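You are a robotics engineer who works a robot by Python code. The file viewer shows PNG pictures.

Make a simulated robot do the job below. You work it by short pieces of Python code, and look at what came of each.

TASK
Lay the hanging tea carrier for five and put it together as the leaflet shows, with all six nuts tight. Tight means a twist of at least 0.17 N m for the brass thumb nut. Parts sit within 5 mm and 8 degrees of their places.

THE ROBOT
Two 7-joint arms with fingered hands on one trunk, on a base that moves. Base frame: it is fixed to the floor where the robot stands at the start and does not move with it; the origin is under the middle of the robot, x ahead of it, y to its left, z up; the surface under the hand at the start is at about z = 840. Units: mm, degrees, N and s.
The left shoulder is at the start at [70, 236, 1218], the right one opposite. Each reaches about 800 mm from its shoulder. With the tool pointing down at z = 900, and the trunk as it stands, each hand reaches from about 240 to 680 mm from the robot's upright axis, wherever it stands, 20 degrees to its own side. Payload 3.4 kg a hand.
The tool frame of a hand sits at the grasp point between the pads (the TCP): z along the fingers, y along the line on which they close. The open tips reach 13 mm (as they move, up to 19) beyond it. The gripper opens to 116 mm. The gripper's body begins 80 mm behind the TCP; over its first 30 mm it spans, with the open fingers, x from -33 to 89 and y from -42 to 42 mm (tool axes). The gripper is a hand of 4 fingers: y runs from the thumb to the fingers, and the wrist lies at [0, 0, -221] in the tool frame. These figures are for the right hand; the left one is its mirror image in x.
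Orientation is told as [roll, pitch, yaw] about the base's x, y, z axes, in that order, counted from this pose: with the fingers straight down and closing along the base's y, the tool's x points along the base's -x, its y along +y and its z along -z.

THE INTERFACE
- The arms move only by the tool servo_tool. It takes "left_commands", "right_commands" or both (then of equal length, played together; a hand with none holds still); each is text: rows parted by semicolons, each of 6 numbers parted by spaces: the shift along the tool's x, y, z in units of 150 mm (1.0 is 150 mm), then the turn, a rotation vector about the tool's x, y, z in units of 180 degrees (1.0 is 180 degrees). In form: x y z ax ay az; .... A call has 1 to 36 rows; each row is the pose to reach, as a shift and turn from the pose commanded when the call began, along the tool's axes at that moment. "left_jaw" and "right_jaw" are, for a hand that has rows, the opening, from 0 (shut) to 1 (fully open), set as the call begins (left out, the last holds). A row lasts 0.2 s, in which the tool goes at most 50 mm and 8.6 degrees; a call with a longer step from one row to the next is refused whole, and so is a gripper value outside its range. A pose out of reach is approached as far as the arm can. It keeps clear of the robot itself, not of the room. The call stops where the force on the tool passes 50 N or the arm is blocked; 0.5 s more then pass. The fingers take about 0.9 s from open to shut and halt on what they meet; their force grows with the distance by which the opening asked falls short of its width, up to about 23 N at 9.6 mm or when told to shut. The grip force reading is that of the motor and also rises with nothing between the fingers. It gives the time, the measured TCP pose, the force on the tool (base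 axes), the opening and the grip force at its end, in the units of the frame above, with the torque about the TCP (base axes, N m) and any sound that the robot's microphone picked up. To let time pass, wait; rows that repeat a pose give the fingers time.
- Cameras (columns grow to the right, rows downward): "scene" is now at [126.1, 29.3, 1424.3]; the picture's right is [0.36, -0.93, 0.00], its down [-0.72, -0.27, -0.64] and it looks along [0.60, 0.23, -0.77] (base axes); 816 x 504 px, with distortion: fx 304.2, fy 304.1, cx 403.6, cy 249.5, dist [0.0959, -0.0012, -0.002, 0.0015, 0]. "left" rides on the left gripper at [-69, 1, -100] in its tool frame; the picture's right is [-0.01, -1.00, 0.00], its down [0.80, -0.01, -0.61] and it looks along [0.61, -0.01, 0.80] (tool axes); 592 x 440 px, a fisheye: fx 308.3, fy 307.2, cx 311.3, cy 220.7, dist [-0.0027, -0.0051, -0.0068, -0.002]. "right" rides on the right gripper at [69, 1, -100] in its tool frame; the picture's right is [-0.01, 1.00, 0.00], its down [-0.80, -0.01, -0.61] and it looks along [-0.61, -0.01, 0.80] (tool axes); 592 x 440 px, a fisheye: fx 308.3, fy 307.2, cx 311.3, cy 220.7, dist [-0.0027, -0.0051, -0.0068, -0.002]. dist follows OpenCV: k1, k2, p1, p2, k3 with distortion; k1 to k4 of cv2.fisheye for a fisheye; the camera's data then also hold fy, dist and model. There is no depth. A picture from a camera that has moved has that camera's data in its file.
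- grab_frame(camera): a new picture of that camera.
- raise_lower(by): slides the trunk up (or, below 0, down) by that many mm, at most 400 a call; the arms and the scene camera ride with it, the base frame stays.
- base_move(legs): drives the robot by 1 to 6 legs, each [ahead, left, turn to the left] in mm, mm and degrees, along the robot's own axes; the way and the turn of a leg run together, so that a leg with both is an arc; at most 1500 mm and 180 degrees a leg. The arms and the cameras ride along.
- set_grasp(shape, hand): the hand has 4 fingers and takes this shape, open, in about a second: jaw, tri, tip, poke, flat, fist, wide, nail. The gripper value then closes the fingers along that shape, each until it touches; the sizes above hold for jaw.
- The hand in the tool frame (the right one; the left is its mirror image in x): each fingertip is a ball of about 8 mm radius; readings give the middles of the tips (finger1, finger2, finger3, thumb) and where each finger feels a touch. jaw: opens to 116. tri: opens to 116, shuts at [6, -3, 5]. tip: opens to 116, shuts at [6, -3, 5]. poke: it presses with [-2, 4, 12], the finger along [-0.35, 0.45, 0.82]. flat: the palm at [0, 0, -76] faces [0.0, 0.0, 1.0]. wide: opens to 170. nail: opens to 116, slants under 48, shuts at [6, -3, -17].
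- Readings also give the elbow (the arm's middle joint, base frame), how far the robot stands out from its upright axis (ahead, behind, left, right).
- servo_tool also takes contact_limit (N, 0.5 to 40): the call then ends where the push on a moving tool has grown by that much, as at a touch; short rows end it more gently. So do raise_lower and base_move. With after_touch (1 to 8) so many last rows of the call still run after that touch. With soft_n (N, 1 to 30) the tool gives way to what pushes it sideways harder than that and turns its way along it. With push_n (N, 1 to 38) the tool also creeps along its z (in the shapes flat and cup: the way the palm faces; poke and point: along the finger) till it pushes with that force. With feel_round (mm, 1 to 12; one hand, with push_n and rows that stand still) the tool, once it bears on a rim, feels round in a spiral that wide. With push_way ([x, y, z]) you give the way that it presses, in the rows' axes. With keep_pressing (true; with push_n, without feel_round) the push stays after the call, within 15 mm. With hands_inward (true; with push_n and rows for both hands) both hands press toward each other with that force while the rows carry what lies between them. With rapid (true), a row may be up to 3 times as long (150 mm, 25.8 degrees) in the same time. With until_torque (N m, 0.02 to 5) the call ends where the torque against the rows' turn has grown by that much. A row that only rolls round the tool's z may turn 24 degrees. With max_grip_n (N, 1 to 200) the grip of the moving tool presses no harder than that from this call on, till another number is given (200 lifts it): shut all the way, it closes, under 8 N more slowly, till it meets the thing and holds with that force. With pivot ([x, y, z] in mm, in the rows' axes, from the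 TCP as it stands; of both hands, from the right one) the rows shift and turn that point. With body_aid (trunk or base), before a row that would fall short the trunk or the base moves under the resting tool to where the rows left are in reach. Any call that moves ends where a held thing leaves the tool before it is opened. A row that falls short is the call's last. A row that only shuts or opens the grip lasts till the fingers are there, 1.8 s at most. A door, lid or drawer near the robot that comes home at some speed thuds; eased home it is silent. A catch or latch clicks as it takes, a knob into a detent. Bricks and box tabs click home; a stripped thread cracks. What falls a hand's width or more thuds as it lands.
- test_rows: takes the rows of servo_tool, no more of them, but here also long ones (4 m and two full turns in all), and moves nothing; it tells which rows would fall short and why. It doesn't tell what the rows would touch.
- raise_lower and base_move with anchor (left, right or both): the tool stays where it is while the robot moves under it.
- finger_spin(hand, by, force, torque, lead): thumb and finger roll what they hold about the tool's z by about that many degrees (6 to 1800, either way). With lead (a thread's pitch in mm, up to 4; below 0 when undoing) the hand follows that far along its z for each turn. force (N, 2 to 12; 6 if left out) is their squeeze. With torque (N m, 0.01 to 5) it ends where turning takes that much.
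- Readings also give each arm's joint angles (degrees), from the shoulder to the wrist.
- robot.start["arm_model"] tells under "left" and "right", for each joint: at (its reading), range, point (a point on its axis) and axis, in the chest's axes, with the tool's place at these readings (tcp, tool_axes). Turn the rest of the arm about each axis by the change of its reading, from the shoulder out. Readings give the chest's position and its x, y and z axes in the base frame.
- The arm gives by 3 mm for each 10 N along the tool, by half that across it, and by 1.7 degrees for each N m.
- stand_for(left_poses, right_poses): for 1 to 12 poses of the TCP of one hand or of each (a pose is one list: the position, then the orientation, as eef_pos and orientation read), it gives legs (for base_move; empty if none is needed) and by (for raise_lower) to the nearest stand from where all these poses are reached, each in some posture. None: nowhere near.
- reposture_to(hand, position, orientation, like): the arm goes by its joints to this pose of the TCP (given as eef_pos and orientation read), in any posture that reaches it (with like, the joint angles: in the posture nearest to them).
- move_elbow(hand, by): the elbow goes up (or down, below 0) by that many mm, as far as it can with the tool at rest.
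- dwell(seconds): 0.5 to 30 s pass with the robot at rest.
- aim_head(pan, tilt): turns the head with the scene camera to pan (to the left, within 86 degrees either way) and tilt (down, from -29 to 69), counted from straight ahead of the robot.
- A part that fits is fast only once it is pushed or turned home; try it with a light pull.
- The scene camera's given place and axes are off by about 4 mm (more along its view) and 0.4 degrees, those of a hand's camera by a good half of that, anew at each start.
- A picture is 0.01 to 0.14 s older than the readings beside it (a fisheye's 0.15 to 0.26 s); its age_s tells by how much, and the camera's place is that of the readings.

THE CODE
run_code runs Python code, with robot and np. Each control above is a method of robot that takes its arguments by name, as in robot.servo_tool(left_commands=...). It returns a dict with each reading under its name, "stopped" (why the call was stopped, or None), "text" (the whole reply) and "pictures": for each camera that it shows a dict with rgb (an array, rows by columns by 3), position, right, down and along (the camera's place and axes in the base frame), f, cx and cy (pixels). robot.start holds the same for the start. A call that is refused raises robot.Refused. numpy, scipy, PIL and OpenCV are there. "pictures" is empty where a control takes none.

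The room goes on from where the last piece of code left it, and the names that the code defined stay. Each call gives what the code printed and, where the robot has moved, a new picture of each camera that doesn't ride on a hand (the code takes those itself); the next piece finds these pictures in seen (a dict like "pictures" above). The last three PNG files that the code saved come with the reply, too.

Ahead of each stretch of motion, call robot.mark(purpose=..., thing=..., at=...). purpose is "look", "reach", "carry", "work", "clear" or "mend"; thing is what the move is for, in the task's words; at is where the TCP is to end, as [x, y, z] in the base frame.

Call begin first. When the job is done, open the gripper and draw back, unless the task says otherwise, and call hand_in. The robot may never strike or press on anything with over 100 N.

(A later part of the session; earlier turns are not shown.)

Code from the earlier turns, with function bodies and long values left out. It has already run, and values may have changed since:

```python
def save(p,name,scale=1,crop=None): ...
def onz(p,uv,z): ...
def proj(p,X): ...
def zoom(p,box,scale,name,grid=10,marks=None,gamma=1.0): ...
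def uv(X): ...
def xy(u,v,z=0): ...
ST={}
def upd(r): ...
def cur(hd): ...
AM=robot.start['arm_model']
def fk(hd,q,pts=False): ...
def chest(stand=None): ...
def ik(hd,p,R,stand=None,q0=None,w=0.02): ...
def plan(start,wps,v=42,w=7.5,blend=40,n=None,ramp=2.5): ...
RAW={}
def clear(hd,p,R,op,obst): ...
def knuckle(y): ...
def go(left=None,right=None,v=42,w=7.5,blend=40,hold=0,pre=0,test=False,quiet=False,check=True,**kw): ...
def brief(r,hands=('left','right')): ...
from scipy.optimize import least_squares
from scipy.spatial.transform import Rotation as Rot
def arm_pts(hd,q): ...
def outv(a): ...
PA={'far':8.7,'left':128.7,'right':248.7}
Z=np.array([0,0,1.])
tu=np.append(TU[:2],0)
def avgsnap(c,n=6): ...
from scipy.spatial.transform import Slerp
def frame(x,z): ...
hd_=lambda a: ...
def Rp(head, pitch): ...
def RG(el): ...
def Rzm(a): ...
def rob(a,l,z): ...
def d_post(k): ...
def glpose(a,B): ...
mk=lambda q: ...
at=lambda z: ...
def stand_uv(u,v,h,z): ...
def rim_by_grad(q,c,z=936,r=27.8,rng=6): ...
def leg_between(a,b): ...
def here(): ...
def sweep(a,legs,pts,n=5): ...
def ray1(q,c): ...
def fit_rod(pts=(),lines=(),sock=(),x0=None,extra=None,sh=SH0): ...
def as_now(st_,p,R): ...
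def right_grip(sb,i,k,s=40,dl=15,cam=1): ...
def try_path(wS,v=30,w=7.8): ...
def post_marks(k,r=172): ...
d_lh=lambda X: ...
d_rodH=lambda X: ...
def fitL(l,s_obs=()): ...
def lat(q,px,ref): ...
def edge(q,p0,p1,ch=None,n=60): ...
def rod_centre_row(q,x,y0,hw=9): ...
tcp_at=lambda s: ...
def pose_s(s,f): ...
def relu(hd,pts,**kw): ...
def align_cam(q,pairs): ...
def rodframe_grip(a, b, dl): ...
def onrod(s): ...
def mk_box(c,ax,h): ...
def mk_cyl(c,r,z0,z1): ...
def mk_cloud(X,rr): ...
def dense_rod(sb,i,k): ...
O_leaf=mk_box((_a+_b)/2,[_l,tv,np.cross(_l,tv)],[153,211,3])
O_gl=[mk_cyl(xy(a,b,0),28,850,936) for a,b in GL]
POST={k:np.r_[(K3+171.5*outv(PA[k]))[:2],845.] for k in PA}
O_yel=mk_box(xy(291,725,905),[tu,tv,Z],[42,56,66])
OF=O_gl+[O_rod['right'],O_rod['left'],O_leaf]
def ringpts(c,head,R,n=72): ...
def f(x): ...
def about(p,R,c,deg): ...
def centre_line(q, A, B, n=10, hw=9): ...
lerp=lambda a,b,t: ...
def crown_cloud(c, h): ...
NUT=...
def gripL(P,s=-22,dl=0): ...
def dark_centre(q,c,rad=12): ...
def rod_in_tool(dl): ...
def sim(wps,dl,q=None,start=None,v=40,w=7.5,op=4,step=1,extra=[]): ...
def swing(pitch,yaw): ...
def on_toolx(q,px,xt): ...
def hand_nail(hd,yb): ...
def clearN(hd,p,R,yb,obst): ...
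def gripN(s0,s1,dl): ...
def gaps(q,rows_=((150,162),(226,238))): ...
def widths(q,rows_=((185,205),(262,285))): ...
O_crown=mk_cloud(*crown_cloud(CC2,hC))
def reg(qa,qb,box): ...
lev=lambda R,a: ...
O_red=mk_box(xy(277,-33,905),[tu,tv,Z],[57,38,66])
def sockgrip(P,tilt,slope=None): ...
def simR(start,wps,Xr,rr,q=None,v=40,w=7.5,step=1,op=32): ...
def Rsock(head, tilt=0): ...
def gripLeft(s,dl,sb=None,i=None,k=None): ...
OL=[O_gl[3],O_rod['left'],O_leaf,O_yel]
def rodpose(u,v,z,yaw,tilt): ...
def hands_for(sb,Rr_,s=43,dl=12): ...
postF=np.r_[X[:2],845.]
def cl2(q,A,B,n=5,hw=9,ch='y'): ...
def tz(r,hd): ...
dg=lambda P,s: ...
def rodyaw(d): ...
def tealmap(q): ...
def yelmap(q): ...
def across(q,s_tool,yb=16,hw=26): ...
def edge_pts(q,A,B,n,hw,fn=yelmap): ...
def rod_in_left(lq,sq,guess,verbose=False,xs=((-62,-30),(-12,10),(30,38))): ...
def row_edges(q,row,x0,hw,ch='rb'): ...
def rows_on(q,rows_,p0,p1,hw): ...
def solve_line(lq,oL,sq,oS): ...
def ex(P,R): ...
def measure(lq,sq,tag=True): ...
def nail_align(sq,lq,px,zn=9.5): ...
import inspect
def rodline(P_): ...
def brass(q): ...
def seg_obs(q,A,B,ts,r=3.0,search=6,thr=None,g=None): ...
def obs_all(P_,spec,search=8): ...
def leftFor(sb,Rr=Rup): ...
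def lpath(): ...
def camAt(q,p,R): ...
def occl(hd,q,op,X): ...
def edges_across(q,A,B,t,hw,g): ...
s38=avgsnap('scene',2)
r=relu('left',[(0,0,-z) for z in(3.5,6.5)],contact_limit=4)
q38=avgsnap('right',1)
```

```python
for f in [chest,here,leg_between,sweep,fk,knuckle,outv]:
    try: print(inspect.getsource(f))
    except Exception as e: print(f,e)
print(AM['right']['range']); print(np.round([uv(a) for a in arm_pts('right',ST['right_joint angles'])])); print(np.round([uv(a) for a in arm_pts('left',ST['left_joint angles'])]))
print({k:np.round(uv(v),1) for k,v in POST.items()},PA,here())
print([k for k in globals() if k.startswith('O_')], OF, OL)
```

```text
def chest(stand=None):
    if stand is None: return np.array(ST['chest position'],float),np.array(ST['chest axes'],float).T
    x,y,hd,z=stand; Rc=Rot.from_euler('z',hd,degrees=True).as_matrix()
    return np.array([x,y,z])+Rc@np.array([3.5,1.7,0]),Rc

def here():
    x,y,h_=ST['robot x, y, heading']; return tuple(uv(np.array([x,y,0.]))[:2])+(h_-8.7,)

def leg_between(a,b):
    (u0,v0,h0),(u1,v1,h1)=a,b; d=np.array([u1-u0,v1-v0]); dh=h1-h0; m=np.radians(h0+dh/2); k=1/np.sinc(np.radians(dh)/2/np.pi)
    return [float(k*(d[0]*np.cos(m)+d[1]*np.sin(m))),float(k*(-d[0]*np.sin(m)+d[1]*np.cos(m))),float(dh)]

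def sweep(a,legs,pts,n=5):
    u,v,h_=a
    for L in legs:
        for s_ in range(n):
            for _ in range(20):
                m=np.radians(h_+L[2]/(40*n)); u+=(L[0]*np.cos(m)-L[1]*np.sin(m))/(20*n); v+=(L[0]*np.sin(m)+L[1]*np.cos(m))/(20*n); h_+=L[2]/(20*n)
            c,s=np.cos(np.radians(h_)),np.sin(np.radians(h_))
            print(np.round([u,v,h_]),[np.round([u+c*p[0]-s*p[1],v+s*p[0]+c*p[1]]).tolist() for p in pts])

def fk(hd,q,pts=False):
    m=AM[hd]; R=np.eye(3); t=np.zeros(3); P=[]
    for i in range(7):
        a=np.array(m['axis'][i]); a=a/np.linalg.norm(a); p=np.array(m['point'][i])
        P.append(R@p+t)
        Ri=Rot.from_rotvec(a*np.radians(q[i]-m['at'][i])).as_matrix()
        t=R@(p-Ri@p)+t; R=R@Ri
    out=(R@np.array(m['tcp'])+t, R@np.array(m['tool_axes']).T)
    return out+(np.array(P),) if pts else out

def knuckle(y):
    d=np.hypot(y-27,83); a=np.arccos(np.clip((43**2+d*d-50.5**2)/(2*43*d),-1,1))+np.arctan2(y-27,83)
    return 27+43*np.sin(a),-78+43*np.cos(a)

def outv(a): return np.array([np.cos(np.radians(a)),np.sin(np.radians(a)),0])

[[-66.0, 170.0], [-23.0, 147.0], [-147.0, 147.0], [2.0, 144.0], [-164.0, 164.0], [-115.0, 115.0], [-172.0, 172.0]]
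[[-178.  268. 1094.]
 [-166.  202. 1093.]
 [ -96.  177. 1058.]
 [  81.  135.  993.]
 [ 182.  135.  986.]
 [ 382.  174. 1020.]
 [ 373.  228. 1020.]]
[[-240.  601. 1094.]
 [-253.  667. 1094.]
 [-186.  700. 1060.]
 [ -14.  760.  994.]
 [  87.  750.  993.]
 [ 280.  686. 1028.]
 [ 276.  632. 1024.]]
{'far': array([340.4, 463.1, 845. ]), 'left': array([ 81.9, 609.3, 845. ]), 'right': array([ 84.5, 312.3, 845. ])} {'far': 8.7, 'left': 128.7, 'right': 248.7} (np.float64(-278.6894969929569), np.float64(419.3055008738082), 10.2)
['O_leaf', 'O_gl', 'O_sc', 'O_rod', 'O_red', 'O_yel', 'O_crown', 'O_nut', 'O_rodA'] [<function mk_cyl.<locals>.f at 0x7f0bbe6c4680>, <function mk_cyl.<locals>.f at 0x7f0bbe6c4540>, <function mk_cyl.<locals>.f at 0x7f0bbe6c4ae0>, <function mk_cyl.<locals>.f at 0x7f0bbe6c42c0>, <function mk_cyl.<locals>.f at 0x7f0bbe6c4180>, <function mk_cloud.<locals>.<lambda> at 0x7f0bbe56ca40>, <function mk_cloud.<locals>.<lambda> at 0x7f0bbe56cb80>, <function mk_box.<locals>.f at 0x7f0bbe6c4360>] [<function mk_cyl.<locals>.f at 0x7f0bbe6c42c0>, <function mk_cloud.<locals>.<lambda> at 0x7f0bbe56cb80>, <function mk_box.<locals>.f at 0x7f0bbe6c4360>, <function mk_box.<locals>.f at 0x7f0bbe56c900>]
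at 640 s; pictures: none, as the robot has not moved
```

```python
def standAt(u,v,h,z): p=xy(u,v); return (p[0],p[1],h+8.7,z)
def nutPose(c,head,px=-19.0,zz=4.6):
    R=Rp(head,0); return np.array(c,float)-R@np.array([px,0,zz]),R
PS={'far':postF.copy(),'left':POST['left'].copy(),'right':POST['right'].copy()}; OUT={'far':0,'left':120,'right':240}
O_rod3={k:mk_cloud(*dense_rod(PS[k],-hd_(OUT[k]),Z)) for k in PS}
O_rodup={}
for k in PS:
    X_,r_=dense_rod(PS[k],-hd_(OUT[k]),Z); m=r_<11; O_rodup[k]=mk_cloud(X_[m],r_[m])
def armclear(hd,q,stand,obs):
    c,Rc=chest(stand); A=c+fk(hd,np.array(q),True)[2]@Rc.T
    FA=np.linspace(A[3],A[5],16); UA=np.linspace(A[2],A[3],8)
    return [int(min(o(FA).min()-45,o(UA).min()-60)) for o in obs],A
def tryseq(hd,poses,stand=None,q=None,op=33,obs=None,aobs=None,show=True):
    q=ST[hd+'_joint angles'] if q is None else q; out=[]
    for p_,R_ in poses:
        q,e=ik(hd,p_,R_,stand,q); ac,A=armclear(hd,q,stand,aobs or [])
        if show: print(np.round(uv(p_)),np.round(q).astype(int),round(e,1),'hand',[int(c) for c in clear(hd,p_,R_,op,obs or [])],'arm',ac,'elb',np.round(uv(A[3])))
    return q
rods=list(O_rodup.values())
for st in[standAt(-278.7,419.3,10.2,1200),standAt(-270,520,5,1200),standAt(-270,500,15,1200)]:
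    print('stand',np.round(st))
    for k in('right','left','far'):
        print(k)
        tryseq('right',[nutPose(PS[k]+45*Z,OUT[k]+a) for a in(55,0,-55)],st,[30,30,0,80,0,0,0],obs=[O_rodup[k],O_leaf],aobs=rods+[O_leaf])
```

```text
stand [  -7.  423.   19. 1200.]
right
[ 93. 295. 895.] [  41   58  -57  132 -115   98   51] 0.0 hand [7, 230] arm [152, 156, 89, 334] elb [  -6.    8. 1085.]
[ 75. 296. 895.] [  34   56  -51  136 -118  101  107] 0.0 hand [10, 246] arm [162, 161, 94, 348] elb [ -18.    9. 1069.]
[ 66. 311. 895.] [  26   49  -45  136 -123  109  161] 0.0 hand [7, 277] arm [157, 151, 89, 356] elb [ -26.   32. 1034.]
left
[ 63. 611. 895.] [  38  -18  -55   81   24 -115   -9] 0.0 hand [7, 279] arm [132, 58, 68, 358] elb [ -19.  337. 1011.]
[ 72. 626. 895.] [  37  -23  -51   74   18 -114   41] 0.0 hand [10, 249] arm [135, 58, 80, 350] elb [ -30.  356. 1018.]
[ 90. 627. 895.] [  40  -23  -50   71   19 -112   94] 0.0 hand [7, 232] arm [122, 47, 74, 336] elb [ -21.  357. 1026.]
far
[352. 477. 895.] [ 75 -17  -2  11  -2 -85  63] 9.1 hand [7, 3] arm [7, 67, 8, 127] elb [  74.  329. 1160.]
[360. 461. 895.] [ 75 -16   0  11  -4 -85 116] 9.2 hand [10, 6] arm [20, 79, 19, 121] elb [  78.  321. 1161.]
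[352. 446. 895.] [ 73 -15   4  15  -8 -89 169] 0.0 hand [7, 3] arm [26, 85, 22, 117] elb [  78.  318. 1150.]
stand [ -12.  524.   14. 1200.]
right
[ 93. 295. 895.] [  28   71  -43  133 -111   92   34] 0.0 hand [7, 230] arm [152, 156, 89, 334] elb [ -85.   47. 1116.]
[ 75. 296. 895.] [  23   73  -39  137 -112   92   91] 0.0 hand [10, 246] arm [162, 161, 94, 348] elb [ -95.   43. 1118.]
[ 66. 311. 895.] [  18   68  -35  139 -115   96  148] 0.0 hand [7, 277] arm [157, 151, 89, 356] elb [ -94.   52. 1095.]
left
[ 63. 611. 895.] [  42    1  -65  102   43 -115   -1] 0.0 hand [7, 279] arm [119, 48, 36, 328] elb [  14.  331. 1007.]
[ 72. 626. 895.] [  42   -2  -63   97   40 -115   51] 0.0 hand [10, 249] arm [119, 44, 37, 332] elb [  11.  348. 1008.]
[ 90. 627. 895.] [  42   -4  -60   94   38 -115  102] 0.0 hand [7, 232] arm [111, 35, 38, 333] elb [  10.  353. 1008.]
far
[352. 477. 895.] [ 62 -14  -1  35  -5 -98  53] 0.0 hand [7, 3] arm [-20, 30, -33, 117] elb [  63.  382. 1101.]
[360. 461. 895.] [ 64 -14   6  32 -12 -97 104] 0.0 hand [10, 6] arm [-9, 39, -24, 110] elb [  67.  380. 1109.]
[352. 446. 895.] [  59  -17   14   43  -21 -100  154] 0.0 hand [7, 3] arm [-9, 36, -34, 117] elb [  55.  388. 1088.]
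stand [  -9.  504.   24. 1200.]
right
[ 93. 295. 895.] [   2   93  -24  141 -105   75   43] 0.0 hand [7, 230] arm [152, 156, 89, 334] elb [ -41.   35. 1202.]
[ 75. 296. 895.] [   2   96  -25  144 -105   72  100] 3.1 hand [10, 246] arm [159, 159, 92, 344] elb [ -42.   35. 1216.]
[ 66. 311. 895.] [  -1   86  -20  144 -108   82  157] 8.7 hand [7, 277] arm [148, 145, 82, 344] elb [ -41.   36. 1169.]
left
[ 63. 611. 895.] [  42    9  -62  108   46 -115    7] 0.0 hand [7, 279] arm [103, 36, 3, 294] elb [  52.  327. 1006.]
[ 72. 626. 895.] [  42    6  -61  103   44 -115   59] 0.0 hand [10, 249] arm [102, 30, 2, 296] elb [  50.  342. 1007.]
[ 90. 627. 895.] [  42    5  -59  100   42 -115  111] 0.0 hand [7, 232] arm [93, 20, 2, 297] elb [  49.  345. 1007.]
far
[352. 477. 895.] [  50   -8    4   58   -9 -108   52] 0.0 hand [7, 3] arm [-23, 29, -36, 117] elb [  69.  388. 1048.]
[360. 461. 895.] [  52  -12   14   57  -19 -107  100] 0.0 hand [10, 6] arm [-20, 27, -38, 110] elb [  68.  400. 1055.]
[352. 446. 895.] [  50  -17   23   63  -30 -107  148] 0.0 hand [7, 3] arm [-22, 20, -43, 117] elb [  56.  416. 1052.]
at 640 s; pictures: none, as the robot has not moved
```

```python
def shoulder_of(st,hd='right'):
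    c,Rc=chest(st); return c+Rc@np.array(AM[hd]['point'][1])
def score(st,verbose=False):
    sh=shoulder_of(st); out={}
    for k in('right','left','far'):
        q=[30,30,-40,80,0,-90,50] if k!='right' else [40,50,-55,125,-115,100,50]
        cl=[];lim=[];er=[];ds=[]
        for a in(50,0,-50):
            p_,R_=nutPose(PS[k]+45*Z,OUT[k]+a); q,e=ik('right',p_,R_,st,q); ac,A=armclear('right',q,st,rods)
            cl.append(min(ac)); er.append(e); ds.append(np.linalg.norm(A[5]-sh))
        out[k]=(min(cl),round(max(er),1),int(min(ds)),int(max(ds)))
    nd=[int(np.linalg.norm(xy(u_,v_,1086)-sh)) for u_,v_ in NUT.values()]
    return out,nd,np.round(uv(sh))
NUT={'A':(81,192),'B':(124,131),'C':(188.5,180),'D':(284.5,70.7),'E':(353,93),'F':(344.5,203)}
for (u_,v_,h_,z_) in[(-279,419,25,1200),(-279,419,35,1200),(-279,380,30,1200),(-279,380,40,1200),(-279,350,35,1200),(-279,419,35,1260),(-279,380,35,1260),(-240,419,15,1200),(-240,419,25,1220),(-240,380,25,1220)]:
    print((u_,v_,h_,z_),*score(standAt(u_,v_,h_,z_)))
```

```text
(-279, 419, 25, 1200) {'right': (72, 16.2, 234, 234), 'left': (-1, 0.0, 424, 448), 'far': (-3, 0.0, 519, 532)} [230, 284, 328, 446, 501, 473] [-114.  236. 1200.]
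(-279, 419, 35, 1200) {'right': (52, 40.1, 234, 234), 'left': (-32, 0.0, 384, 407), 'far': (-40, 0.0, 481, 492)} [214, 274, 308, 433, 484, 448] [ -85.  268. 1200.]
(-279, 380, 30, 1200) {'right': (68, 18.3, 234, 234), 'left': (-2, 0.0, 439, 462), 'far': (0, 0.0, 516, 530)} [213, 263, 310, 424, 480, 457] [ -99.  212. 1200.]
(-279, 380, 40, 1200) {'right': (43, 42.8, 234, 234), 'left': (-32, 0.0, 399, 421), 'far': (-41, 0.0, 478, 491)} [198, 254, 292, 413, 466, 434] [ -72.  246. 1200.]
(-279, 350, 35, 1200) {'right': (63, 20.9, 234, 234), 'left': (-5, 0.0, 447, 469), 'far': (0, 0.0, 510, 525)} [201, 247, 296, 407, 464, 444] [ -85.  199. 1200.]
(-279, 419, 35, 1260) {'right': (73, 17.0, 234, 234), 'left': (15, 0.0, 401, 424), 'far': (-2, 0.0, 495, 506)} [251, 304, 335, 453, 502, 467] [ -85.  268. 1260.]
(-279, 380, 35, 1260) {'right': (80, 8.6, 234, 236), 'left': (25, 0.0, 435, 457), 'far': (16, 0.0, 510, 523)} [243, 288, 327, 437, 490, 463] [ -85.  229. 1260.]
(-240, 419, 15, 1200) {'right': (76, 11.8, 234, 234), 'left': (6, 0.0, 445, 468), 'far': (7, 0.0, 526, 540)} [222, 271, 320, 432, 490, 467] [-109.  210. 1200.]
(-240, 419, 25, 1220) {'right': (52, 32.3, 234, 234), 'left': (-11, 0.0, 414, 436), 'far': (-14, 0.0, 488, 501)} [210, 261, 300, 417, 470, 441] [ -75.  236. 1220.]
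(-240, 380, 25, 1220) {'right': (65, 19.4, 234, 234), 'left': (4, 0.0, 449, 471), 'far': (6, 0.0, 506, 521)} [205, 248, 296, 403, 460, 440] [ -75.  197. 1220.]
at 640 s; pictures: none, as the robot has not moved
```

```python
s39=avgsnap('scene',3)
M=[xy(u_,v_,z_) for z_ in(0,) for u_ in(-100,-50,0,50,100) for v_ in(200,300,400,500,600)]
zoom(s39,(150,350,660,504),3,'a.png',grid=20,gamma=0.6,marks=proj(s39,M))
print(np.round(uv(onz(s39,(432,481),0))),np.round(uv(onz(s39,(432,481),150))),np.round(uv(onz(s39,(432,481),300))))
print(list(RAW.keys())[:400]); print(robot.start.get('stands out'), [k for k in robot.start.keys()])
```

```text
[-27. 306.   0.] [-41. 319. 150.] [-54. 333. 300.]
['S3', 'L3', 'R3', 'S4', 'R4', 'S5', 'L4', 'L5', 'L6', 'L7', 'L8', 'S6', 'L9', 'L10', 'L12', 'L13', 'L15', 'L16', 'L17', 'L18', 'R6', 'R7', 'L19', 'R8', 'R9', 'L20', 'R10', 'L21', 'L22', 'L23', 'L24', 'L25', 'L26', 'L27', 'L28', 'L29', 'S12', 'S13', 'R11', 'R12', 'R13', 'R14', 'R15', 'R16', 'S14', 'R17', 'R18', 'R19', 'R20', 'S15', 'R21', 'R22', 'R23', 'R24', 'S16', 'S_now', 'R_now', 'hvB', 'hvBs', 'drop3', 'floorR', 'tipS', 'tipL']
[520.0, 263.0, 574.0, 343.0] ['stopped', 'text', 'time', 'left_eef_pos', 'left_orientation', 'left_ft_force', 'left_wrist_torque', 'left_grip_width', 'left_finger_force', 'left_shape', 'left_fingertips', 'left_joint angles', 'left_elbow', 'right_eef_pos', 'right_orientation', 'right_ft_force', 'right_wrist_torque', 'right_grip_width', 'right_finger_force', 'right_shape', 'right_fingertips', 'right_joint angles', 'right_elbow', 'trunk travel left (down, up)', 'robot x, y, heading', 'stands out', 'chest position', 'chest axes', 'head pan, tilt', 'pictures', 'arm_model']
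at 640 s; pictures: a.png
```

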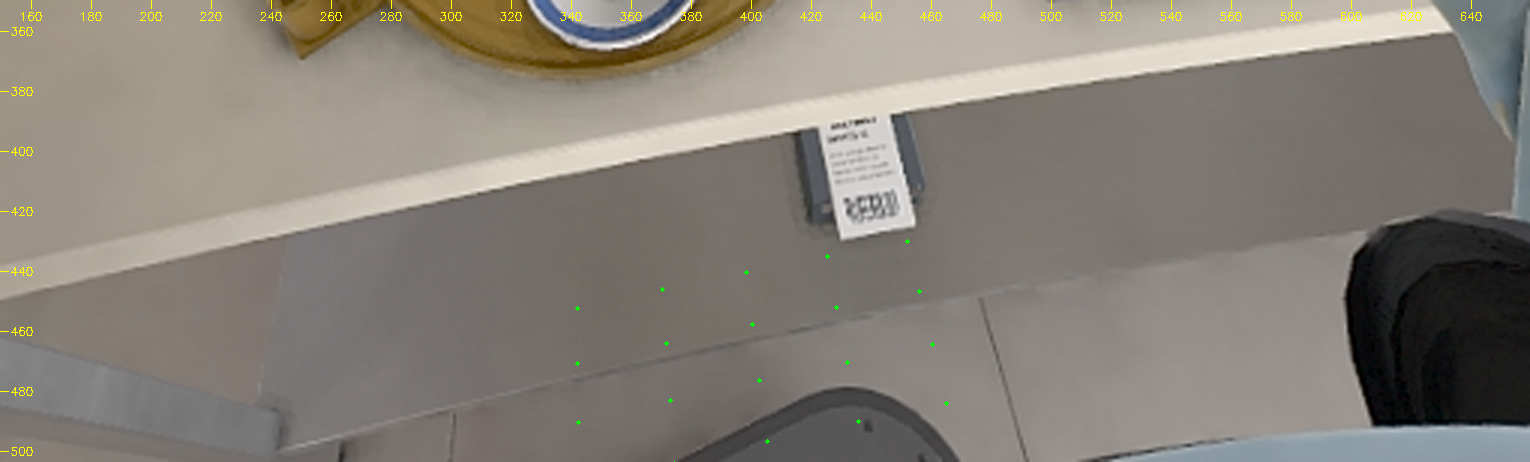

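```python
for z_ in(150,250):
    Pb=[uv(onz(s39,c,z_)) for c in[(380,503),(400,494),(420,483),(432,479),(445,483),(456,490),(468,503)]]
    print(z_,[ (round(float(np.hypot(p[0]+278.7,p[1]-419.3))),round(float(np.degrees(np.arctan2(p[1]-419.3,p[0]+278.7))-10.2))) for p in Pb],'shelf u',[round(float(uv(onz(s39,c,z_))[0])) for c in[(300,487),(400,463),(500,445)]])
def ik_s(hd,p,R,stand,q0,sw):
    """IK with the elbow's swivel sw (deg from straight below the shoulder-wrist line, + = outward)"""
    c,Rc=chest(stand); pl=Rc.T@(np.array(p,float)-c); Rl=Rc.T@R
    rg=np.array(AM[hd]['range'],float); q0=np.clip(np.array(q0,float),rg[:,0]+.5,rg[:,1]-.5)
    def f(q):
        a,b,P=fk(hd,q,True); return np.r_[a-pl,200*Rot.from_matrix(b@Rl.T).as_rotvec(),0.3*(swiv(hd,P)-sw),0.002*(q-q0)]
    s=least_squares(f,q0,bounds=(rg[:,0],rg[:,1])); return s.x,float(np.linalg.norm(s.fun[:6]))
def swiv(hd,P):
    a=P[5]-P[1]; a/=np.linalg.norm(a); dn=-Z+a*a[2]; dn/=np.linalg.norm(dn); o=np.cross(dn,a)*(1 if hd=='right' else -1); e=P[3]-P[1]
    return np.degrees(np.arctan2(e@o,e@dn))
print('now',swiv('right',fk('right',np.array(ST['right_joint angles']),True)[2]))
for (u_,v_,h_,z_) in[(-283,419,25,1240),(-283,380,30,1240),(-283,350,35,1250)]:
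    st=standAt(u_,v_,h_,z_); print((u_,v_,h_,z_),np.round(uv(shoulder_of(st))))
    for k in('right','left','far'):
        for sw in(50,80):
            q=[40,30,-50,90,50,-90,0]; o=[]
            for a in(50,-50):
                p_,R_=nutPose(PS[k]+45*Z,OUT[k]+a); q,e=ik_s('right',p_,R_,st,q,sw); ac,A=armclear('right',q,st,rods); o+=[np.round(q).astype(int).tolist(),round(e,1),min(ac)]
            print('  ',k,sw,*o)
```

```text
150 [(224, 4), (226, -11), (248, -25), (263, -33), (266, -41), (265, -48), (260, -57)] shelf u [13, 15, 12]
250 [(216, 4), (218, -11), (237, -24), (250, -32), (252, -40), (251, -47), (245, -55)] shelf u [-1, 1, -2]
now 39.43532328576999
(-283, 419, 25, 1240) [-118.  236. 1240.]
   right 50 [-20, 46, -1, 141, 44, -106, -139] 0.0 90 [-20, 48, -7, 144, 43, -106, -32] 1.0 89
   right 80 [-12, 75, -16, 141, 59, -85, -122] 0.0 90 [1, 76, -32, 144, 57, -85, -15] 1.0 89
   left 50 [48, 9, -68, 94, 49, -103, 18] 0.0 23 [50, 7, -67, 87, 49, -102, 113] 0.0 9
   left 80 [71, 13, -92, 94, 71, -85, 28] 0.0 0 [72, 11, -91, 87, 72, -85, 122] 0.0 -4
   far 50 [58, 20, -47, 52, 48, -93, 86] 0.0 34 [47, 10, -15, 58, 18, -103, 172] 2.1 34
   far 80 [72, 26, -79, 52, 75, -82, 92] 0.0 46 [47, 11, -16, 58, 20, -102, 172] 4.1 36
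(-283, 380, 30, 1240) [-103.  212. 1240.]
   right 50 [-20, 46, -4, 142, 43, -106, -131] 0.0 90 [-16, 49, -12, 144, 43, -106, -24] 3.1 87
   right 80 [-6, 75, -22, 142, 58, -85, -114] 0.0 90 [13, 75, -45, 144, 57, -85, -7] 3.1 86
   left 50 [50, 8, -67, 90, 49, -102, 19] 0.0 17 [52, 6, -66, 82, 49, -101, 114] 0.0 6
   left 80 [71, 12, -91, 90, 72, -85, 29] 0.0 -2 [72, 10, -90, 82, 73, -84, 123] 0.0 -7
   far 50 [58, 22, -46, 53, 48, -93, 89] 0.0 40 [45, 8, -7, 60, 11, -104, 172] 2.3 35
   far 80 [71, 28, -79, 53, 75, -82, 95] 0.0 52 [76, 9, -81, 11, 81, -85, 172] 35.1 37
(-283, 350, 35, 1250) [ -89.  199. 1250.]
   right 50 [-22, 46, -4, 142, 41, -104, -127] 0.0 90 [-18, 49, -13, 144, 40, -104, -19] 1.7 88
   right 80 [-9, 75, -22, 142, 56, -84, -109] 0.0 90 [13, 75, -47, 144, 55, -84, -1] 1.7 88
   left 50 [49, 9, -66, 86, 48, -100, 20] 0.0 13 [51, 7, -64, 79, 48, -99, 115] 0.0 3
   left 80 [71, 13, -91, 86, 71, -84, 30] 0.0 -2 [71, 11, -90, 79, 72, -83, 124] 0.0 -6
   far 50 [55, 25, -44, 55, 48, -93, 92] 0.0 45 [42, 8, -1, 62, 7, -104, 172] 2.4 36
   far 80 [69, 32, -77, 55, 75, -81, 98] 0.0 57 [42, 9, -2, 61, 8, -104, 172] 4.1 38
at 640 s; pictures: none, as the robot has not moved
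```

```python
pL,RL=cur('left')
def yawed(R,deg): return Rot.from_euler('z',deg,degrees=True).as_matrix()@R
wpsL=[(pL-55*RL[:,2]+12*Z,RL),(xy(245,660,1060),yawed(RL,22)),(xy(110,820,1040),yawed(RL,70))]
pl=plan((pL,RL),wpsL,v=42,w=7.5)
q=tryseq('left',pl,None,None,30,obs=[O_rodup['far'],O_rodup['left'],O_gl[3],O_yel,O_leaf],aobs=[O_rodup['left'],O_yel])
go(left=wpsL,pre=2,test=True);
```

```text
[ 268.  476. 1012.] [ 65  15 -50  54 134 -78 -33] 0.0 hand [10, 83, 21, 11, 124] arm [117, 9] elb [-13. 761. 997.]
[ 270.  499. 1019.] [ 66  17 -49  53 135 -81 -33] 0.0 hand [25, 84, 29, 18, 127] arm [133, 15] elb [ -14.  769. 1003.]
[ 268.  537. 1030.] [ 66  21 -48  55 136 -83 -32] 0.0 hand [60, 91, 51, 26, 136] arm [162, 25] elb [ -24.  790. 1005.]
[ 261.  575. 1039.] [ 62  31 -45  66 137 -76 -27] 0.0 hand [94, 97, 73, 29, 156] arm [196, 41] elb [-53. 828. 996.]
[ 254.  614. 1049.] [ 58  39 -42  75 138 -71 -24] 0.0 hand [130, 112, 101, 32, 174] arm [229, 67] elb [-83. 858. 994.]
[ 243.  653. 1056.] [ 54  47 -39  82 139 -67 -22] 0.0 hand [166, 131, 133, 44, 188] arm [259, 103] elb [-115.  883.  995.]
[ 228.  679. 1057.] [ 47  56 -35  91 141 -59 -21] 0.0 hand [189, 140, 154, 52, 202] arm [277, 135] elb [-155.  905.  998.]
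[ 209.  703. 1055.] [ 38  66 -30 100 146 -50 -22] 0.0 hand [211, 146, 175, 60, 222] arm [287, 170] elb [-202.  924. 1011.]
[ 188.  727. 1052.] [ 24  78 -22 109 157 -40 -30] 0.0 hand [235, 154, 199, 72, 245] arm [298, 205] elb [-251.  937. 1044.]
[ 168.  752. 1049.] [-11  71  16 116 142 -39 -18] 0.0 hand [260, 166, 223, 86, 266] arm [311, 241] elb [-290.  926. 1010.]
[ 147.  776. 1045.] [-26  63  34 122 131 -37 -10] 0.0 hand [286, 182, 246, 103, 288] arm [325, 274] elb [-325.  909.  987.]
[ 126.  801. 1042.] [-36  56  44 127 124 -36  -3] 0.0 hand [313, 200, 271, 121, 311] arm [339, 306] elb [-357.  890.  973.]
[ 114.  815. 1041.] [-40  53  49 130 120 -35   0] 0.0 hand [329, 213, 286, 134, 326] arm [346, 323] elb [-375.  878.  968.]
[ 110.  820. 1040.] [-42  51  50 131 119 -34   0] 0.0 hand [335, 217, 291, 139, 331] arm [348, 329] elb [-381.  874.  967.]
14 rows: every row is in reach
left fingertips at the last pose, as now bent (base frame): [[327.0, 868.0, 1059.0], [332.0, 893.0, 1030.0], [328.0, 881.0, 1019.0], [323.0, 856.0, 1047.0]]
at 640 s; pictures: scene
```

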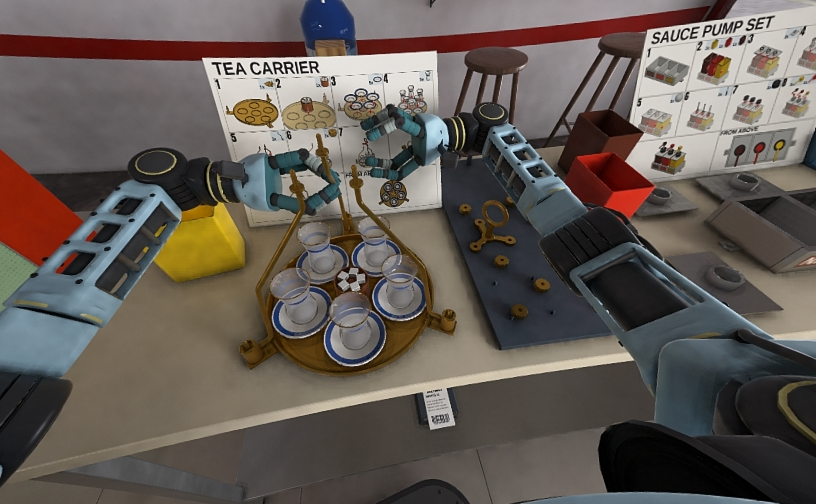

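```python
wpsL=[(pL-55*RL[:,2]+12*Z,RL),(xy(245,660,1060),yawed(RL,22)),(xy(135,825,1040),yawed(RL,65))]
robot.mark(purpose='clear',thing='third rod',at=[float(v) for v in wpsL[-1][0]])
r=go(left=wpsL,pre=2,left_jaw=0.24)
```

```text
left pos [347.7, 885.5, 1038.4] rpy [83.6, -46.3, -106.0] F [0.2, 0.6, 0.8] T [-0.01, -0.05, 0.0] w 28.3 gf 0.1 q [-34, 59, 44, 122, 128, -37, -7]
  t 645.4 chest z 1093.4 []
at 645 s; pictures: scene
```

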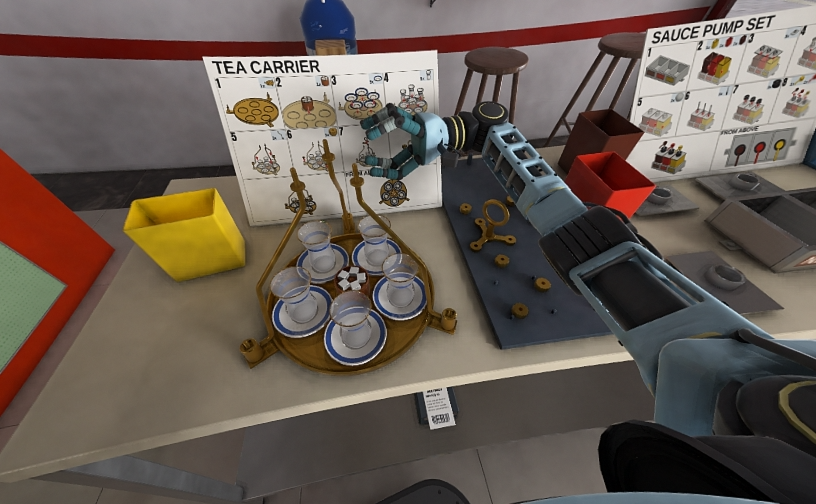

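```python
s40=avgsnap('scene',6); q40=avgsnap('right',3); l40=avgsnap('left',2)
Mk=[xy(u_,v_,866) for u_,v_ in NUT.values()]+[PS[k]+47*Z for k in PS]
zoom(s40,(425,240,575,345),9,'a.png',grid=10,gamma=0.7,marks=proj(s40,Mk))
zoom(s40,(228,325,288,375),14,'b.png',grid=10,gamma=0.7,marks=proj(s40,Mk))
save(l40,'c.png',2)
```

```text
at 645 s; pictures: a.png, b.png, c.png
```

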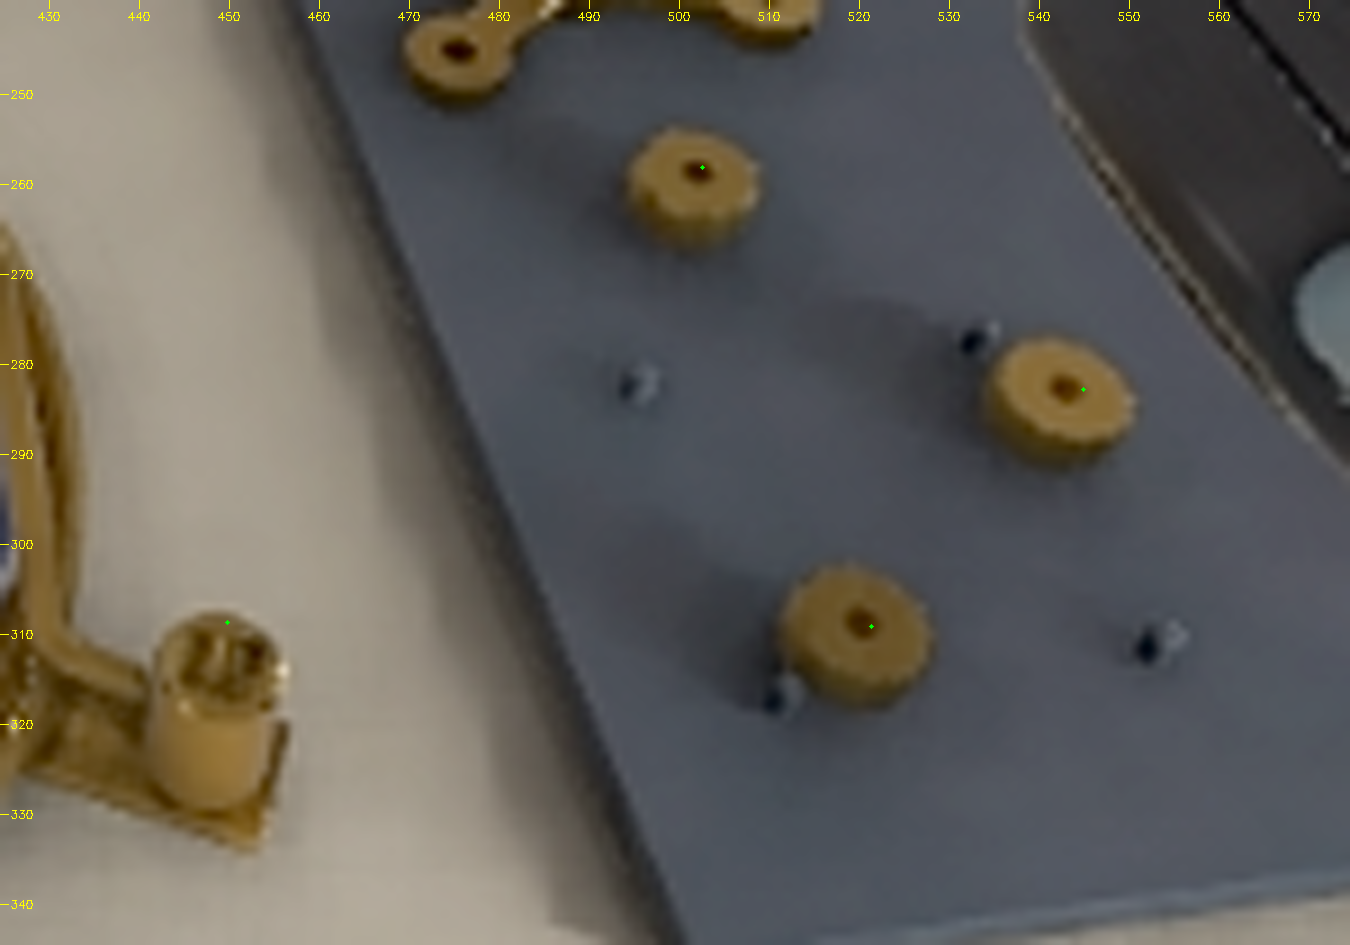

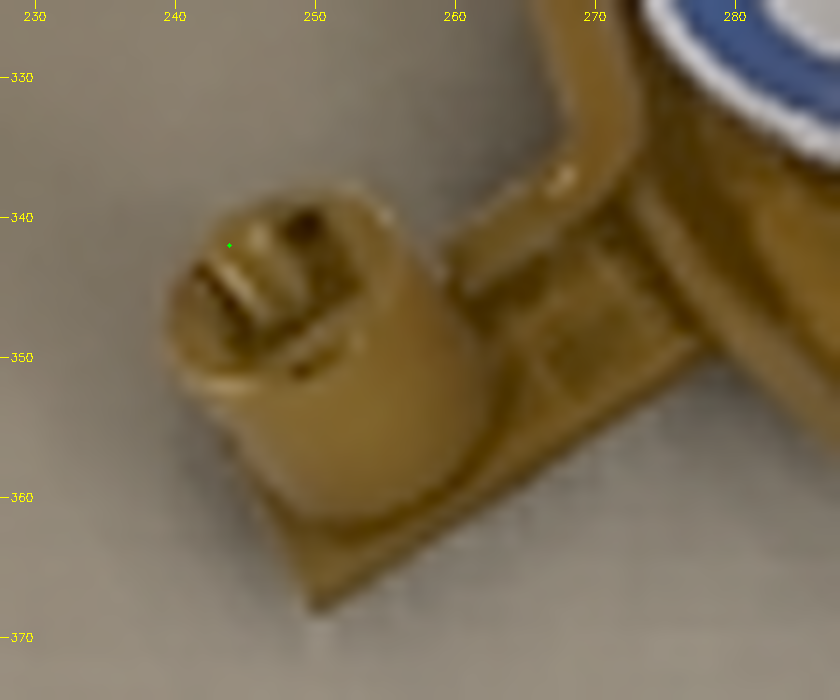

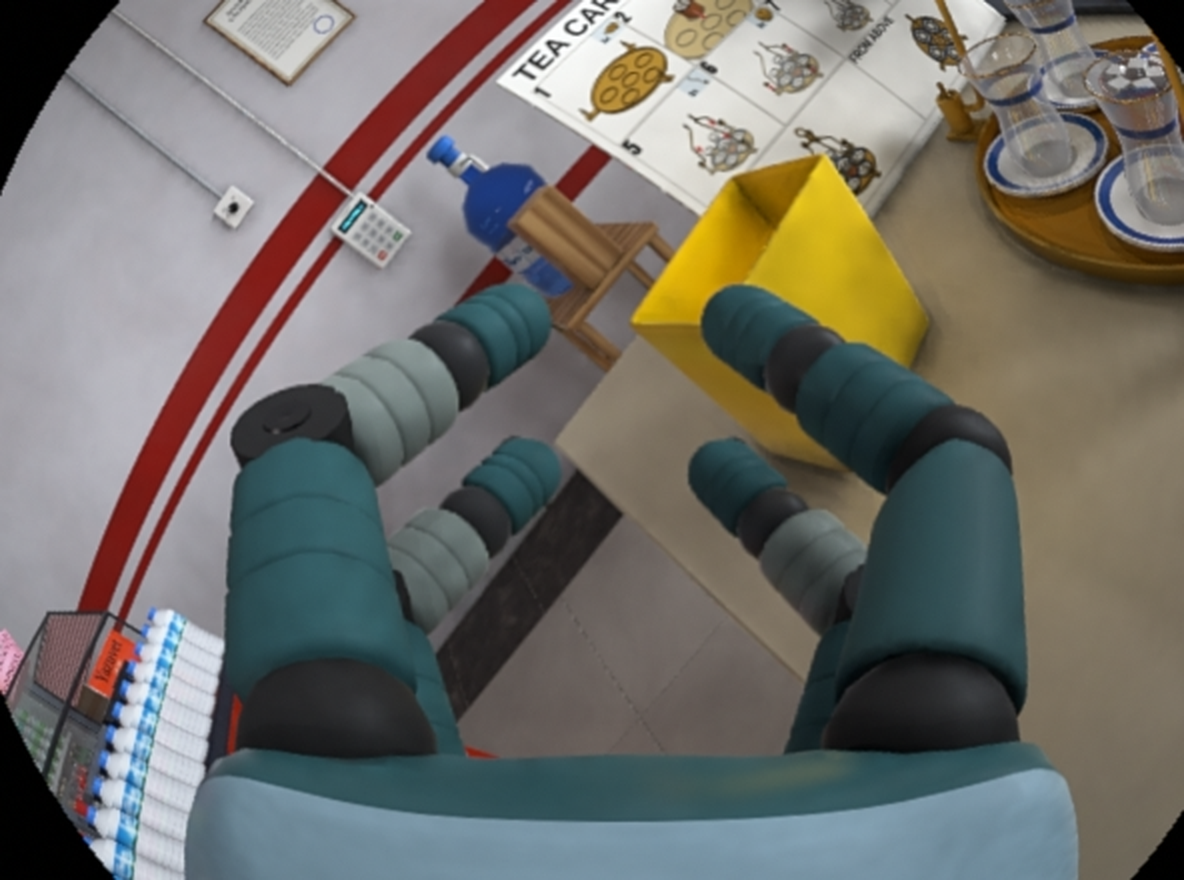

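```python
for k,c in(('A',(520.3,308.9)),('B',(543.0,282.7)),('C',(502.0,258.5))): print(k,[np.round(uv(onz(s40,c,z_)),1) for z_ in(861,866)])
for c in[(511,317.5),(552,311.5),(532.7,277.5),(495,282.3)]: print('peg',np.round(uv(onz(s40,c,853))))
pR,RR=cur('right'); st=standAt(-278.7,419.3,10.2,1224); start=(pR+130*Z,RR)
hov=nutPose(xy(82,193,861+60),290)
mid=(xy(270,240,1090),Slerp([0,1],Rot.from_matrix([RR,hov[1]]))(0.5).as_matrix())
wps=[mid,(hov[0]+45*Z+25*tu,Slerp([0,1],Rot.from_matrix([RR,hov[1]]))(0.95).as_matrix()),hov]
pl=plan(start,wps,v=42,w=7.8); print(len(pl))
q=tryseq('right',pl,st,None,34,obs=[O_rodup['far'],O_rodup['right'],O_crown,O_red,O_leaf],aobs=[O_rodup['right'],O_red])
```

```text
A [array([ 84.1, 190.8, 861. ]), array([ 81.5, 193.5, 866. ])]
B [array([127.8, 130.7, 861. ]), array([124.6, 134. , 866. ])]
C [array([191.7, 178.6, 861. ]), array([187.9, 181.4, 866. ])]
peg [ 75. 208. 853.]
peg [ 76. 139. 853.]
peg [146. 138. 853.]
peg [147. 208. 853.]
20
[ 349.  391. 1147.] [ 63  26 -31  42 128 -91 -83] 0.0 hand [123, 168, 193, 205, 121] arm [200, 178] elb [  86.  139. 1131.]
[ 343.  380. 1143.] [ 65  26 -32  39 127 -95 -87] 0.0 hand [126, 166, 199, 204, 123] arm [204, 182] elb [  89.  140. 1139.]
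[ 333.  362. 1136.] [  68   26  -34   34  125 -102  -93] 0.0 hand [133, 165, 189, 204, 125] arm [212, 188] elb [  93.  141. 1153.]
[ 324.  344. 1129.] [  72   27  -36   30  122 -108 -100] 0.0 hand [138, 161, 181, 207, 127] arm [220, 196] elb [  97.  141. 1166.]
[ 314.  325. 1122.] [  74   27  -39   28  119 -113 -106] 0.0 hand [147, 160, 167, 212, 130] arm [228, 201] elb [  98.  139. 1176.]
[ 305.  307. 1115.] [  76   30  -47   29  121 -115 -112] 0.0 hand [156, 162, 156, 217, 133] arm [240, 205] elb [  97.  130. 1184.]
[ 295.  289. 1108.] [  79   34  -59   33  127 -115 -119] 0.0 hand [161, 168, 147, 205, 138] arm [256, 208] elb [  94.  114. 1193.]
[ 286.  270. 1101.] [  80   38  -65   38  127 -115 -124] 0.0 hand [170, 173, 140, 194, 143] arm [270, 210] elb [  88.   98. 1198.]
[ 275.  254. 1093.] [  80   42  -66   46  124 -115 -128] 0.0 hand [179, 174, 127, 185, 150] arm [282, 210] elb [  80.   79. 1198.]
[ 261.  240. 1083.] [  79   47  -66   55  122 -113 -131] 0.0 hand [187, 175, 112, 176, 159] arm [295, 209] elb [  68.   58. 1196.]
[ 242.  229. 1069.] [  77   53  -67   67  119 -110 -133] 0.0 hand [196, 170, 97, 168, 171] arm [307, 208] elb [  52.   35. 1194.]
[ 222.  220. 1053.] [  75   59  -67   78  116 -107 -135] 0.0 hand [206, 157, 84, 160, 183] arm [305, 209] elb [  34.   14. 1193.]
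[ 201.  212. 1038.] [  73   64  -67   89  113 -104 -137] 0.0 hand [219, 146, 75, 152, 197] arm [288, 213] elb [  16.   -4. 1194.]
[ 181.  203. 1022.] [  72   70  -68   99  109 -100 -139] 0.0 hand [224, 137, 71, 145, 210] arm [268, 217] elb [  -4.  -20. 1196.]
[ 160.  195. 1006.] [  70   75  -69  108  104  -96 -141] 0.0 hand [228, 135, 73, 140, 224] arm [250, 223] elb [ -25.  -34. 1200.]
[140. 186. 991.] [  68   80  -70  118   99  -92 -142] 0.0 hand [236, 139, 78, 138, 239] arm [234, 229] elb [ -46.  -46. 1206.]
[126. 181. 979.] [  67   84  -71  126   92  -89 -143] 0.0 hand [244, 137, 84, 142, 248] arm [222, 237] elb [ -62.  -54. 1211.]
[104. 175. 954.] [  64   89  -74  132   86  -83 -143] 0.0 hand [255, 133, 90, 140, 255] arm [216, 235] elb [ -81.  -61. 1215.]
[ 92. 175. 933.] [  61   90  -77  136   79  -79 -142] 0.0 hand [260, 119, 92, 140, 256] arm [202, 232] elb [ -87.  -63. 1216.]
[ 88. 175. 926.] [  60   90  -78  137   77  -78 -141] 0.0 hand [260, 115, 94, 141, 256] arm [197, 232] elb [ -89.  -63. 1215.]
at 645 s; pictures: none, as the robot has not moved
```

```python
hov=nutPose(xy(83,192,861+60),290)
def Rz(zh,zp,xh): z=np.cos(np.radians(zp))*hd_(zh)-np.sin(np.radians(zp))*Z; x=hd_(xh); x=x-z*(x@z); return frame(x,z)
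wps=[(xy(275,285,1090),Rz(75,42,195)),(xy(140,190,985),Rz(50,80,255)),hov]
pl=plan(start,wps,v=42,w=7.8); print(len(pl))
q=tryseq('right',pl,st,None,34,obs=[O_rodup['far'],O_rodup['right'],O_crown,O_red,O_leaf],aobs=[O_rodup['right'],O_red])
```

```text
24
[ 348.  391. 1147.] [ 61  28 -31  46 128 -88 -81] 0.0 hand [123, 167, 192, 205, 124] arm [202, 173] elb [  81.  132. 1125.]
[ 341.  381. 1141.] [ 58  32 -31  54 127 -85 -78] 0.0 hand [123, 163, 197, 204, 129] arm [217, 164] elb [  72.  112. 1118.]
[ 329.  364. 1132.] [ 55  39 -31  65 124 -82 -75] 0.0 hand [125, 158, 190, 207, 137] arm [244, 159] elb [  57.   81. 1115.]
[ 317.  347. 1123.] [ 52  45 -31  75 120 -79 -72] 0.0 hand [124, 150, 174, 215, 146] arm [268, 161] elb [  41.   54. 1117.]
[ 306.  329. 1114.] [ 49  51 -31  83 117 -76 -69] 0.0 hand [126, 144, 158, 224, 156] arm [287, 170] elb [  25.   30. 1123.]
[ 294.  312. 1105.] [ 47  57 -31  91 113 -74 -66] 0.0 hand [130, 140, 145, 233, 166] arm [291, 184] elb [   8.    8. 1132.]
[ 280.  295. 1094.] [ 44  64 -31  99 109 -71 -63] 0.0 hand [137, 138, 133, 237, 173] arm [286, 201] elb [ -11.  -13. 1145.]
[ 267.  282. 1084.] [ 43  68 -32 104 107 -70 -64] 0.0 hand [146, 139, 124, 225, 179] arm [283, 212] elb [ -24.  -25. 1155.]
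[ 256.  272. 1075.] [ 43  69 -32 105 106 -74 -70] 0.0 hand [156, 140, 118, 214, 183] arm [284, 214] elb [ -26.  -27. 1158.]
[ 244.  263. 1066.] [ 43  70 -32 106 105 -76 -76] 0.0 hand [160, 136, 109, 203, 187] arm [282, 217] elb [ -30.  -31. 1162.]
[ 231.  254. 1056.] [ 42  72 -33 108 104 -78 -81] 0.0 hand [166, 133, 99, 193, 193] arm [279, 221] elb [ -35.  -35. 1166.]
[ 218.  245. 1046.] [ 41  74 -33 110 103 -80 -86] 0.0 hand [174, 130, 91, 183, 198] arm [273, 225] elb [ -41.  -39. 1171.]
[ 205.  236. 1036.] [ 40  76 -34 113 101 -80 -91] 0.0 hand [183, 128, 84, 175, 204] arm [267, 229] elb [ -47.  -43. 1177.]
[ 192.  227. 1026.] [ 39  78 -34 117  99 -81 -96] 0.0 hand [194, 123, 80, 168, 210] arm [260, 233] elb [ -55.  -48. 1184.]
[ 179.  218. 1016.] [  38   81  -35  120   97  -80 -101] 0.0 hand [207, 117, 78, 162, 217] arm [252, 238] elb [ -63.  -52. 1192.]
[ 167.  209. 1006.] [  37   84  -36  124   94  -80 -105] 0.0 hand [222, 115, 78, 158, 223] arm [245, 243] elb [ -71.  -57. 1202.]
[156. 202. 997.] [  36   86  -37  128   91  -79 -108] 0.0 hand [227, 116, 79, 156, 229] arm [236, 247] elb [ -77.  -59. 1209.]
[147. 196. 989.] [  35   88  -38  131   86  -79 -111] 0.0 hand [229, 119, 81, 157, 233] arm [227, 252] elb [ -81.  -61. 1213.]
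[132. 189. 974.] [  33   90  -40  133   86  -77 -118] 0.0 hand [239, 126, 84, 154, 240] arm [226, 247] elb [ -88.  -63. 1222.]
[119. 184. 961.] [  31   91  -41  134   84  -76 -125] 0.0 hand [248, 132, 88, 152, 246] arm [223, 241] elb [ -90.  -64. 1224.]
[109. 180. 948.] [  30   91  -42  135   82  -77 -131] 0.0 hand [255, 129, 89, 146, 252] arm [217, 236] elb [ -90.  -64. 1222.]
[ 98. 177. 936.] [  29   91  -44  136   80  -77 -137] 0.0 hand [261, 122, 90, 142, 255] arm [206, 233] elb [ -89.  -64. 1219.]
[ 92. 175. 928.] [  28   90  -45  136   78  -78 -140] 0.0 hand [261, 117, 92, 140, 255] arm [200, 231] elb [ -89.  -63. 1217.]
[ 89. 174. 926.] [  27   90  -45  137   77  -78 -141] 0.0 hand [261, 116, 93, 140, 256] arm [198, 231] elb [ -89.  -63. 1216.]
at 645 s; pictures: none, as the robot has not moved
```

```python
robot.mark(purpose='reach',thing='thumb nut for the right post',at=[float(v) for v in hov[0]-60*Z])
r=upd(robot.raise_lower(by=130)); brief(r,['right'])
r=go(right=wps,w=7.8,right_jaw=0.30)
```

```text
right pos [619.1, 486.7, 1147.2] rpy [89.8, 0.0, 17.5] F [0.4, -0.6, 0.2] T [-0.02, -0.02, 0.0] w 51.8 gf 0.1 q [61, 27, -30, 46, 129, -88, -81]
  t 647.4 chest z 1221.6 []
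right pos [392.8, 234.7, 925.5] rpy [-0.2, 0.2, 118.0] F [-0.5, 0.3, 0.2] T [0.04, -0.01, -0.05] w 35.3 gf 0.0 q [25, 91, -42, 137, 78, -77, -141]
  t 653.2 chest z 1224.9 []
at 653 s; pictures: scene
```

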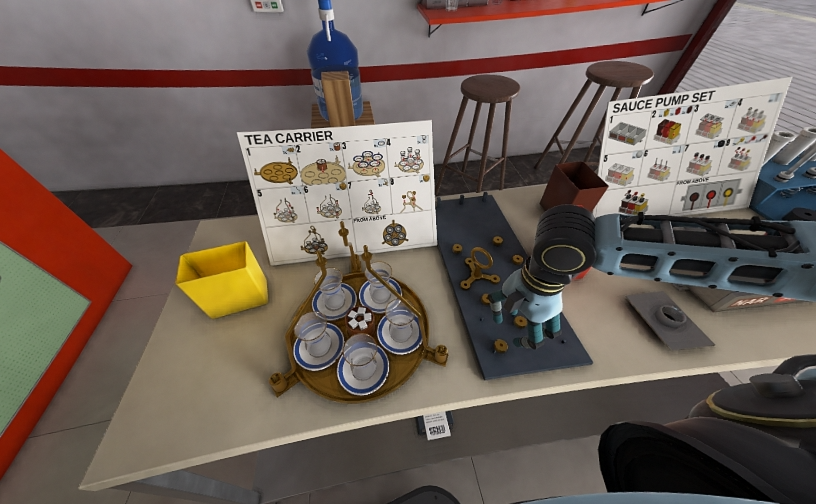

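```python
s41=avgsnap('scene',4); q41=avgsnap('right',4)
save(q41,'a.png',2); zoom(q41,(250,120,380,260),8,'b.png',marks=proj(q41,[xy(84.1,190.8,861),xy(81.5,193.5,866)]),gamma=0.8)
print(ST['text'])
```

```text
time: 653.2
left_eef_pos: [349.8, 885.1, 1168.7]
left_orientation: [83.5, -46.3, -106.0]
left_ft_force: [0.1, 0.0, 0.9]
left_wrist_torque: [-0.01, 0.02, 0.02]
left_grip_width: 28.3
left_finger_force: 0.0
left_shape: jaw
left_fingertips: [[-19.0, 22.4, 4.8], [19.3, 22.1, 5.1], [19.4, -22.4, 5.1], [-18.8, -21.8, 3.8]]
left_joint angles: [-33.6, 58.4, 42.6, 122.1, 126.8, -37.0, -7.1]
left_elbow: [-140.4, 885.5, 1107.4]
right_eef_pos: [392.8, 234.7, 925.5]
right_orientation: [-0.2, 0.2, 118.0]
right_ft_force: [-0.5, 0.3, 0.2]
right_wrist_torque: [0.04, -0.01, -0.05]
right_grip_width: 35.3
right_finger_force: 0.0
right_shape: tip
right_fingertips: [[19.3, 26.6, 5.1], [-18.9, 25.3, 4.0], [-18.9, -24.9, 4.6], [17.7, -26.0, 5.3]]
right_joint angles: [24.7, 91.3, -42.4, 137.1, 77.5, -77.2, -141.4]
right_elbow: [249.9, -25.9, 1219.1]
right joints allow a turn about the tool's z of: [310.0, -30.0]
trunk travel left (down, up): [-731.0, 209.0]
robot x, y, heading: [-6.5, 422.7, 18.9]
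stands out: [518.0, 263.0, 545.0, 575.0]
chest position: [-3.7, 427.1, 1224.9]
chest axes: [[0.9467, 0.3221, -0.0012], [-0.3221, 0.9467, -0.0002], [0.0011, 0.0005, 1.0]]
head pan, tilt: [-20.0, 48.0]
at 653 s; pictures: a.png, b.png
```

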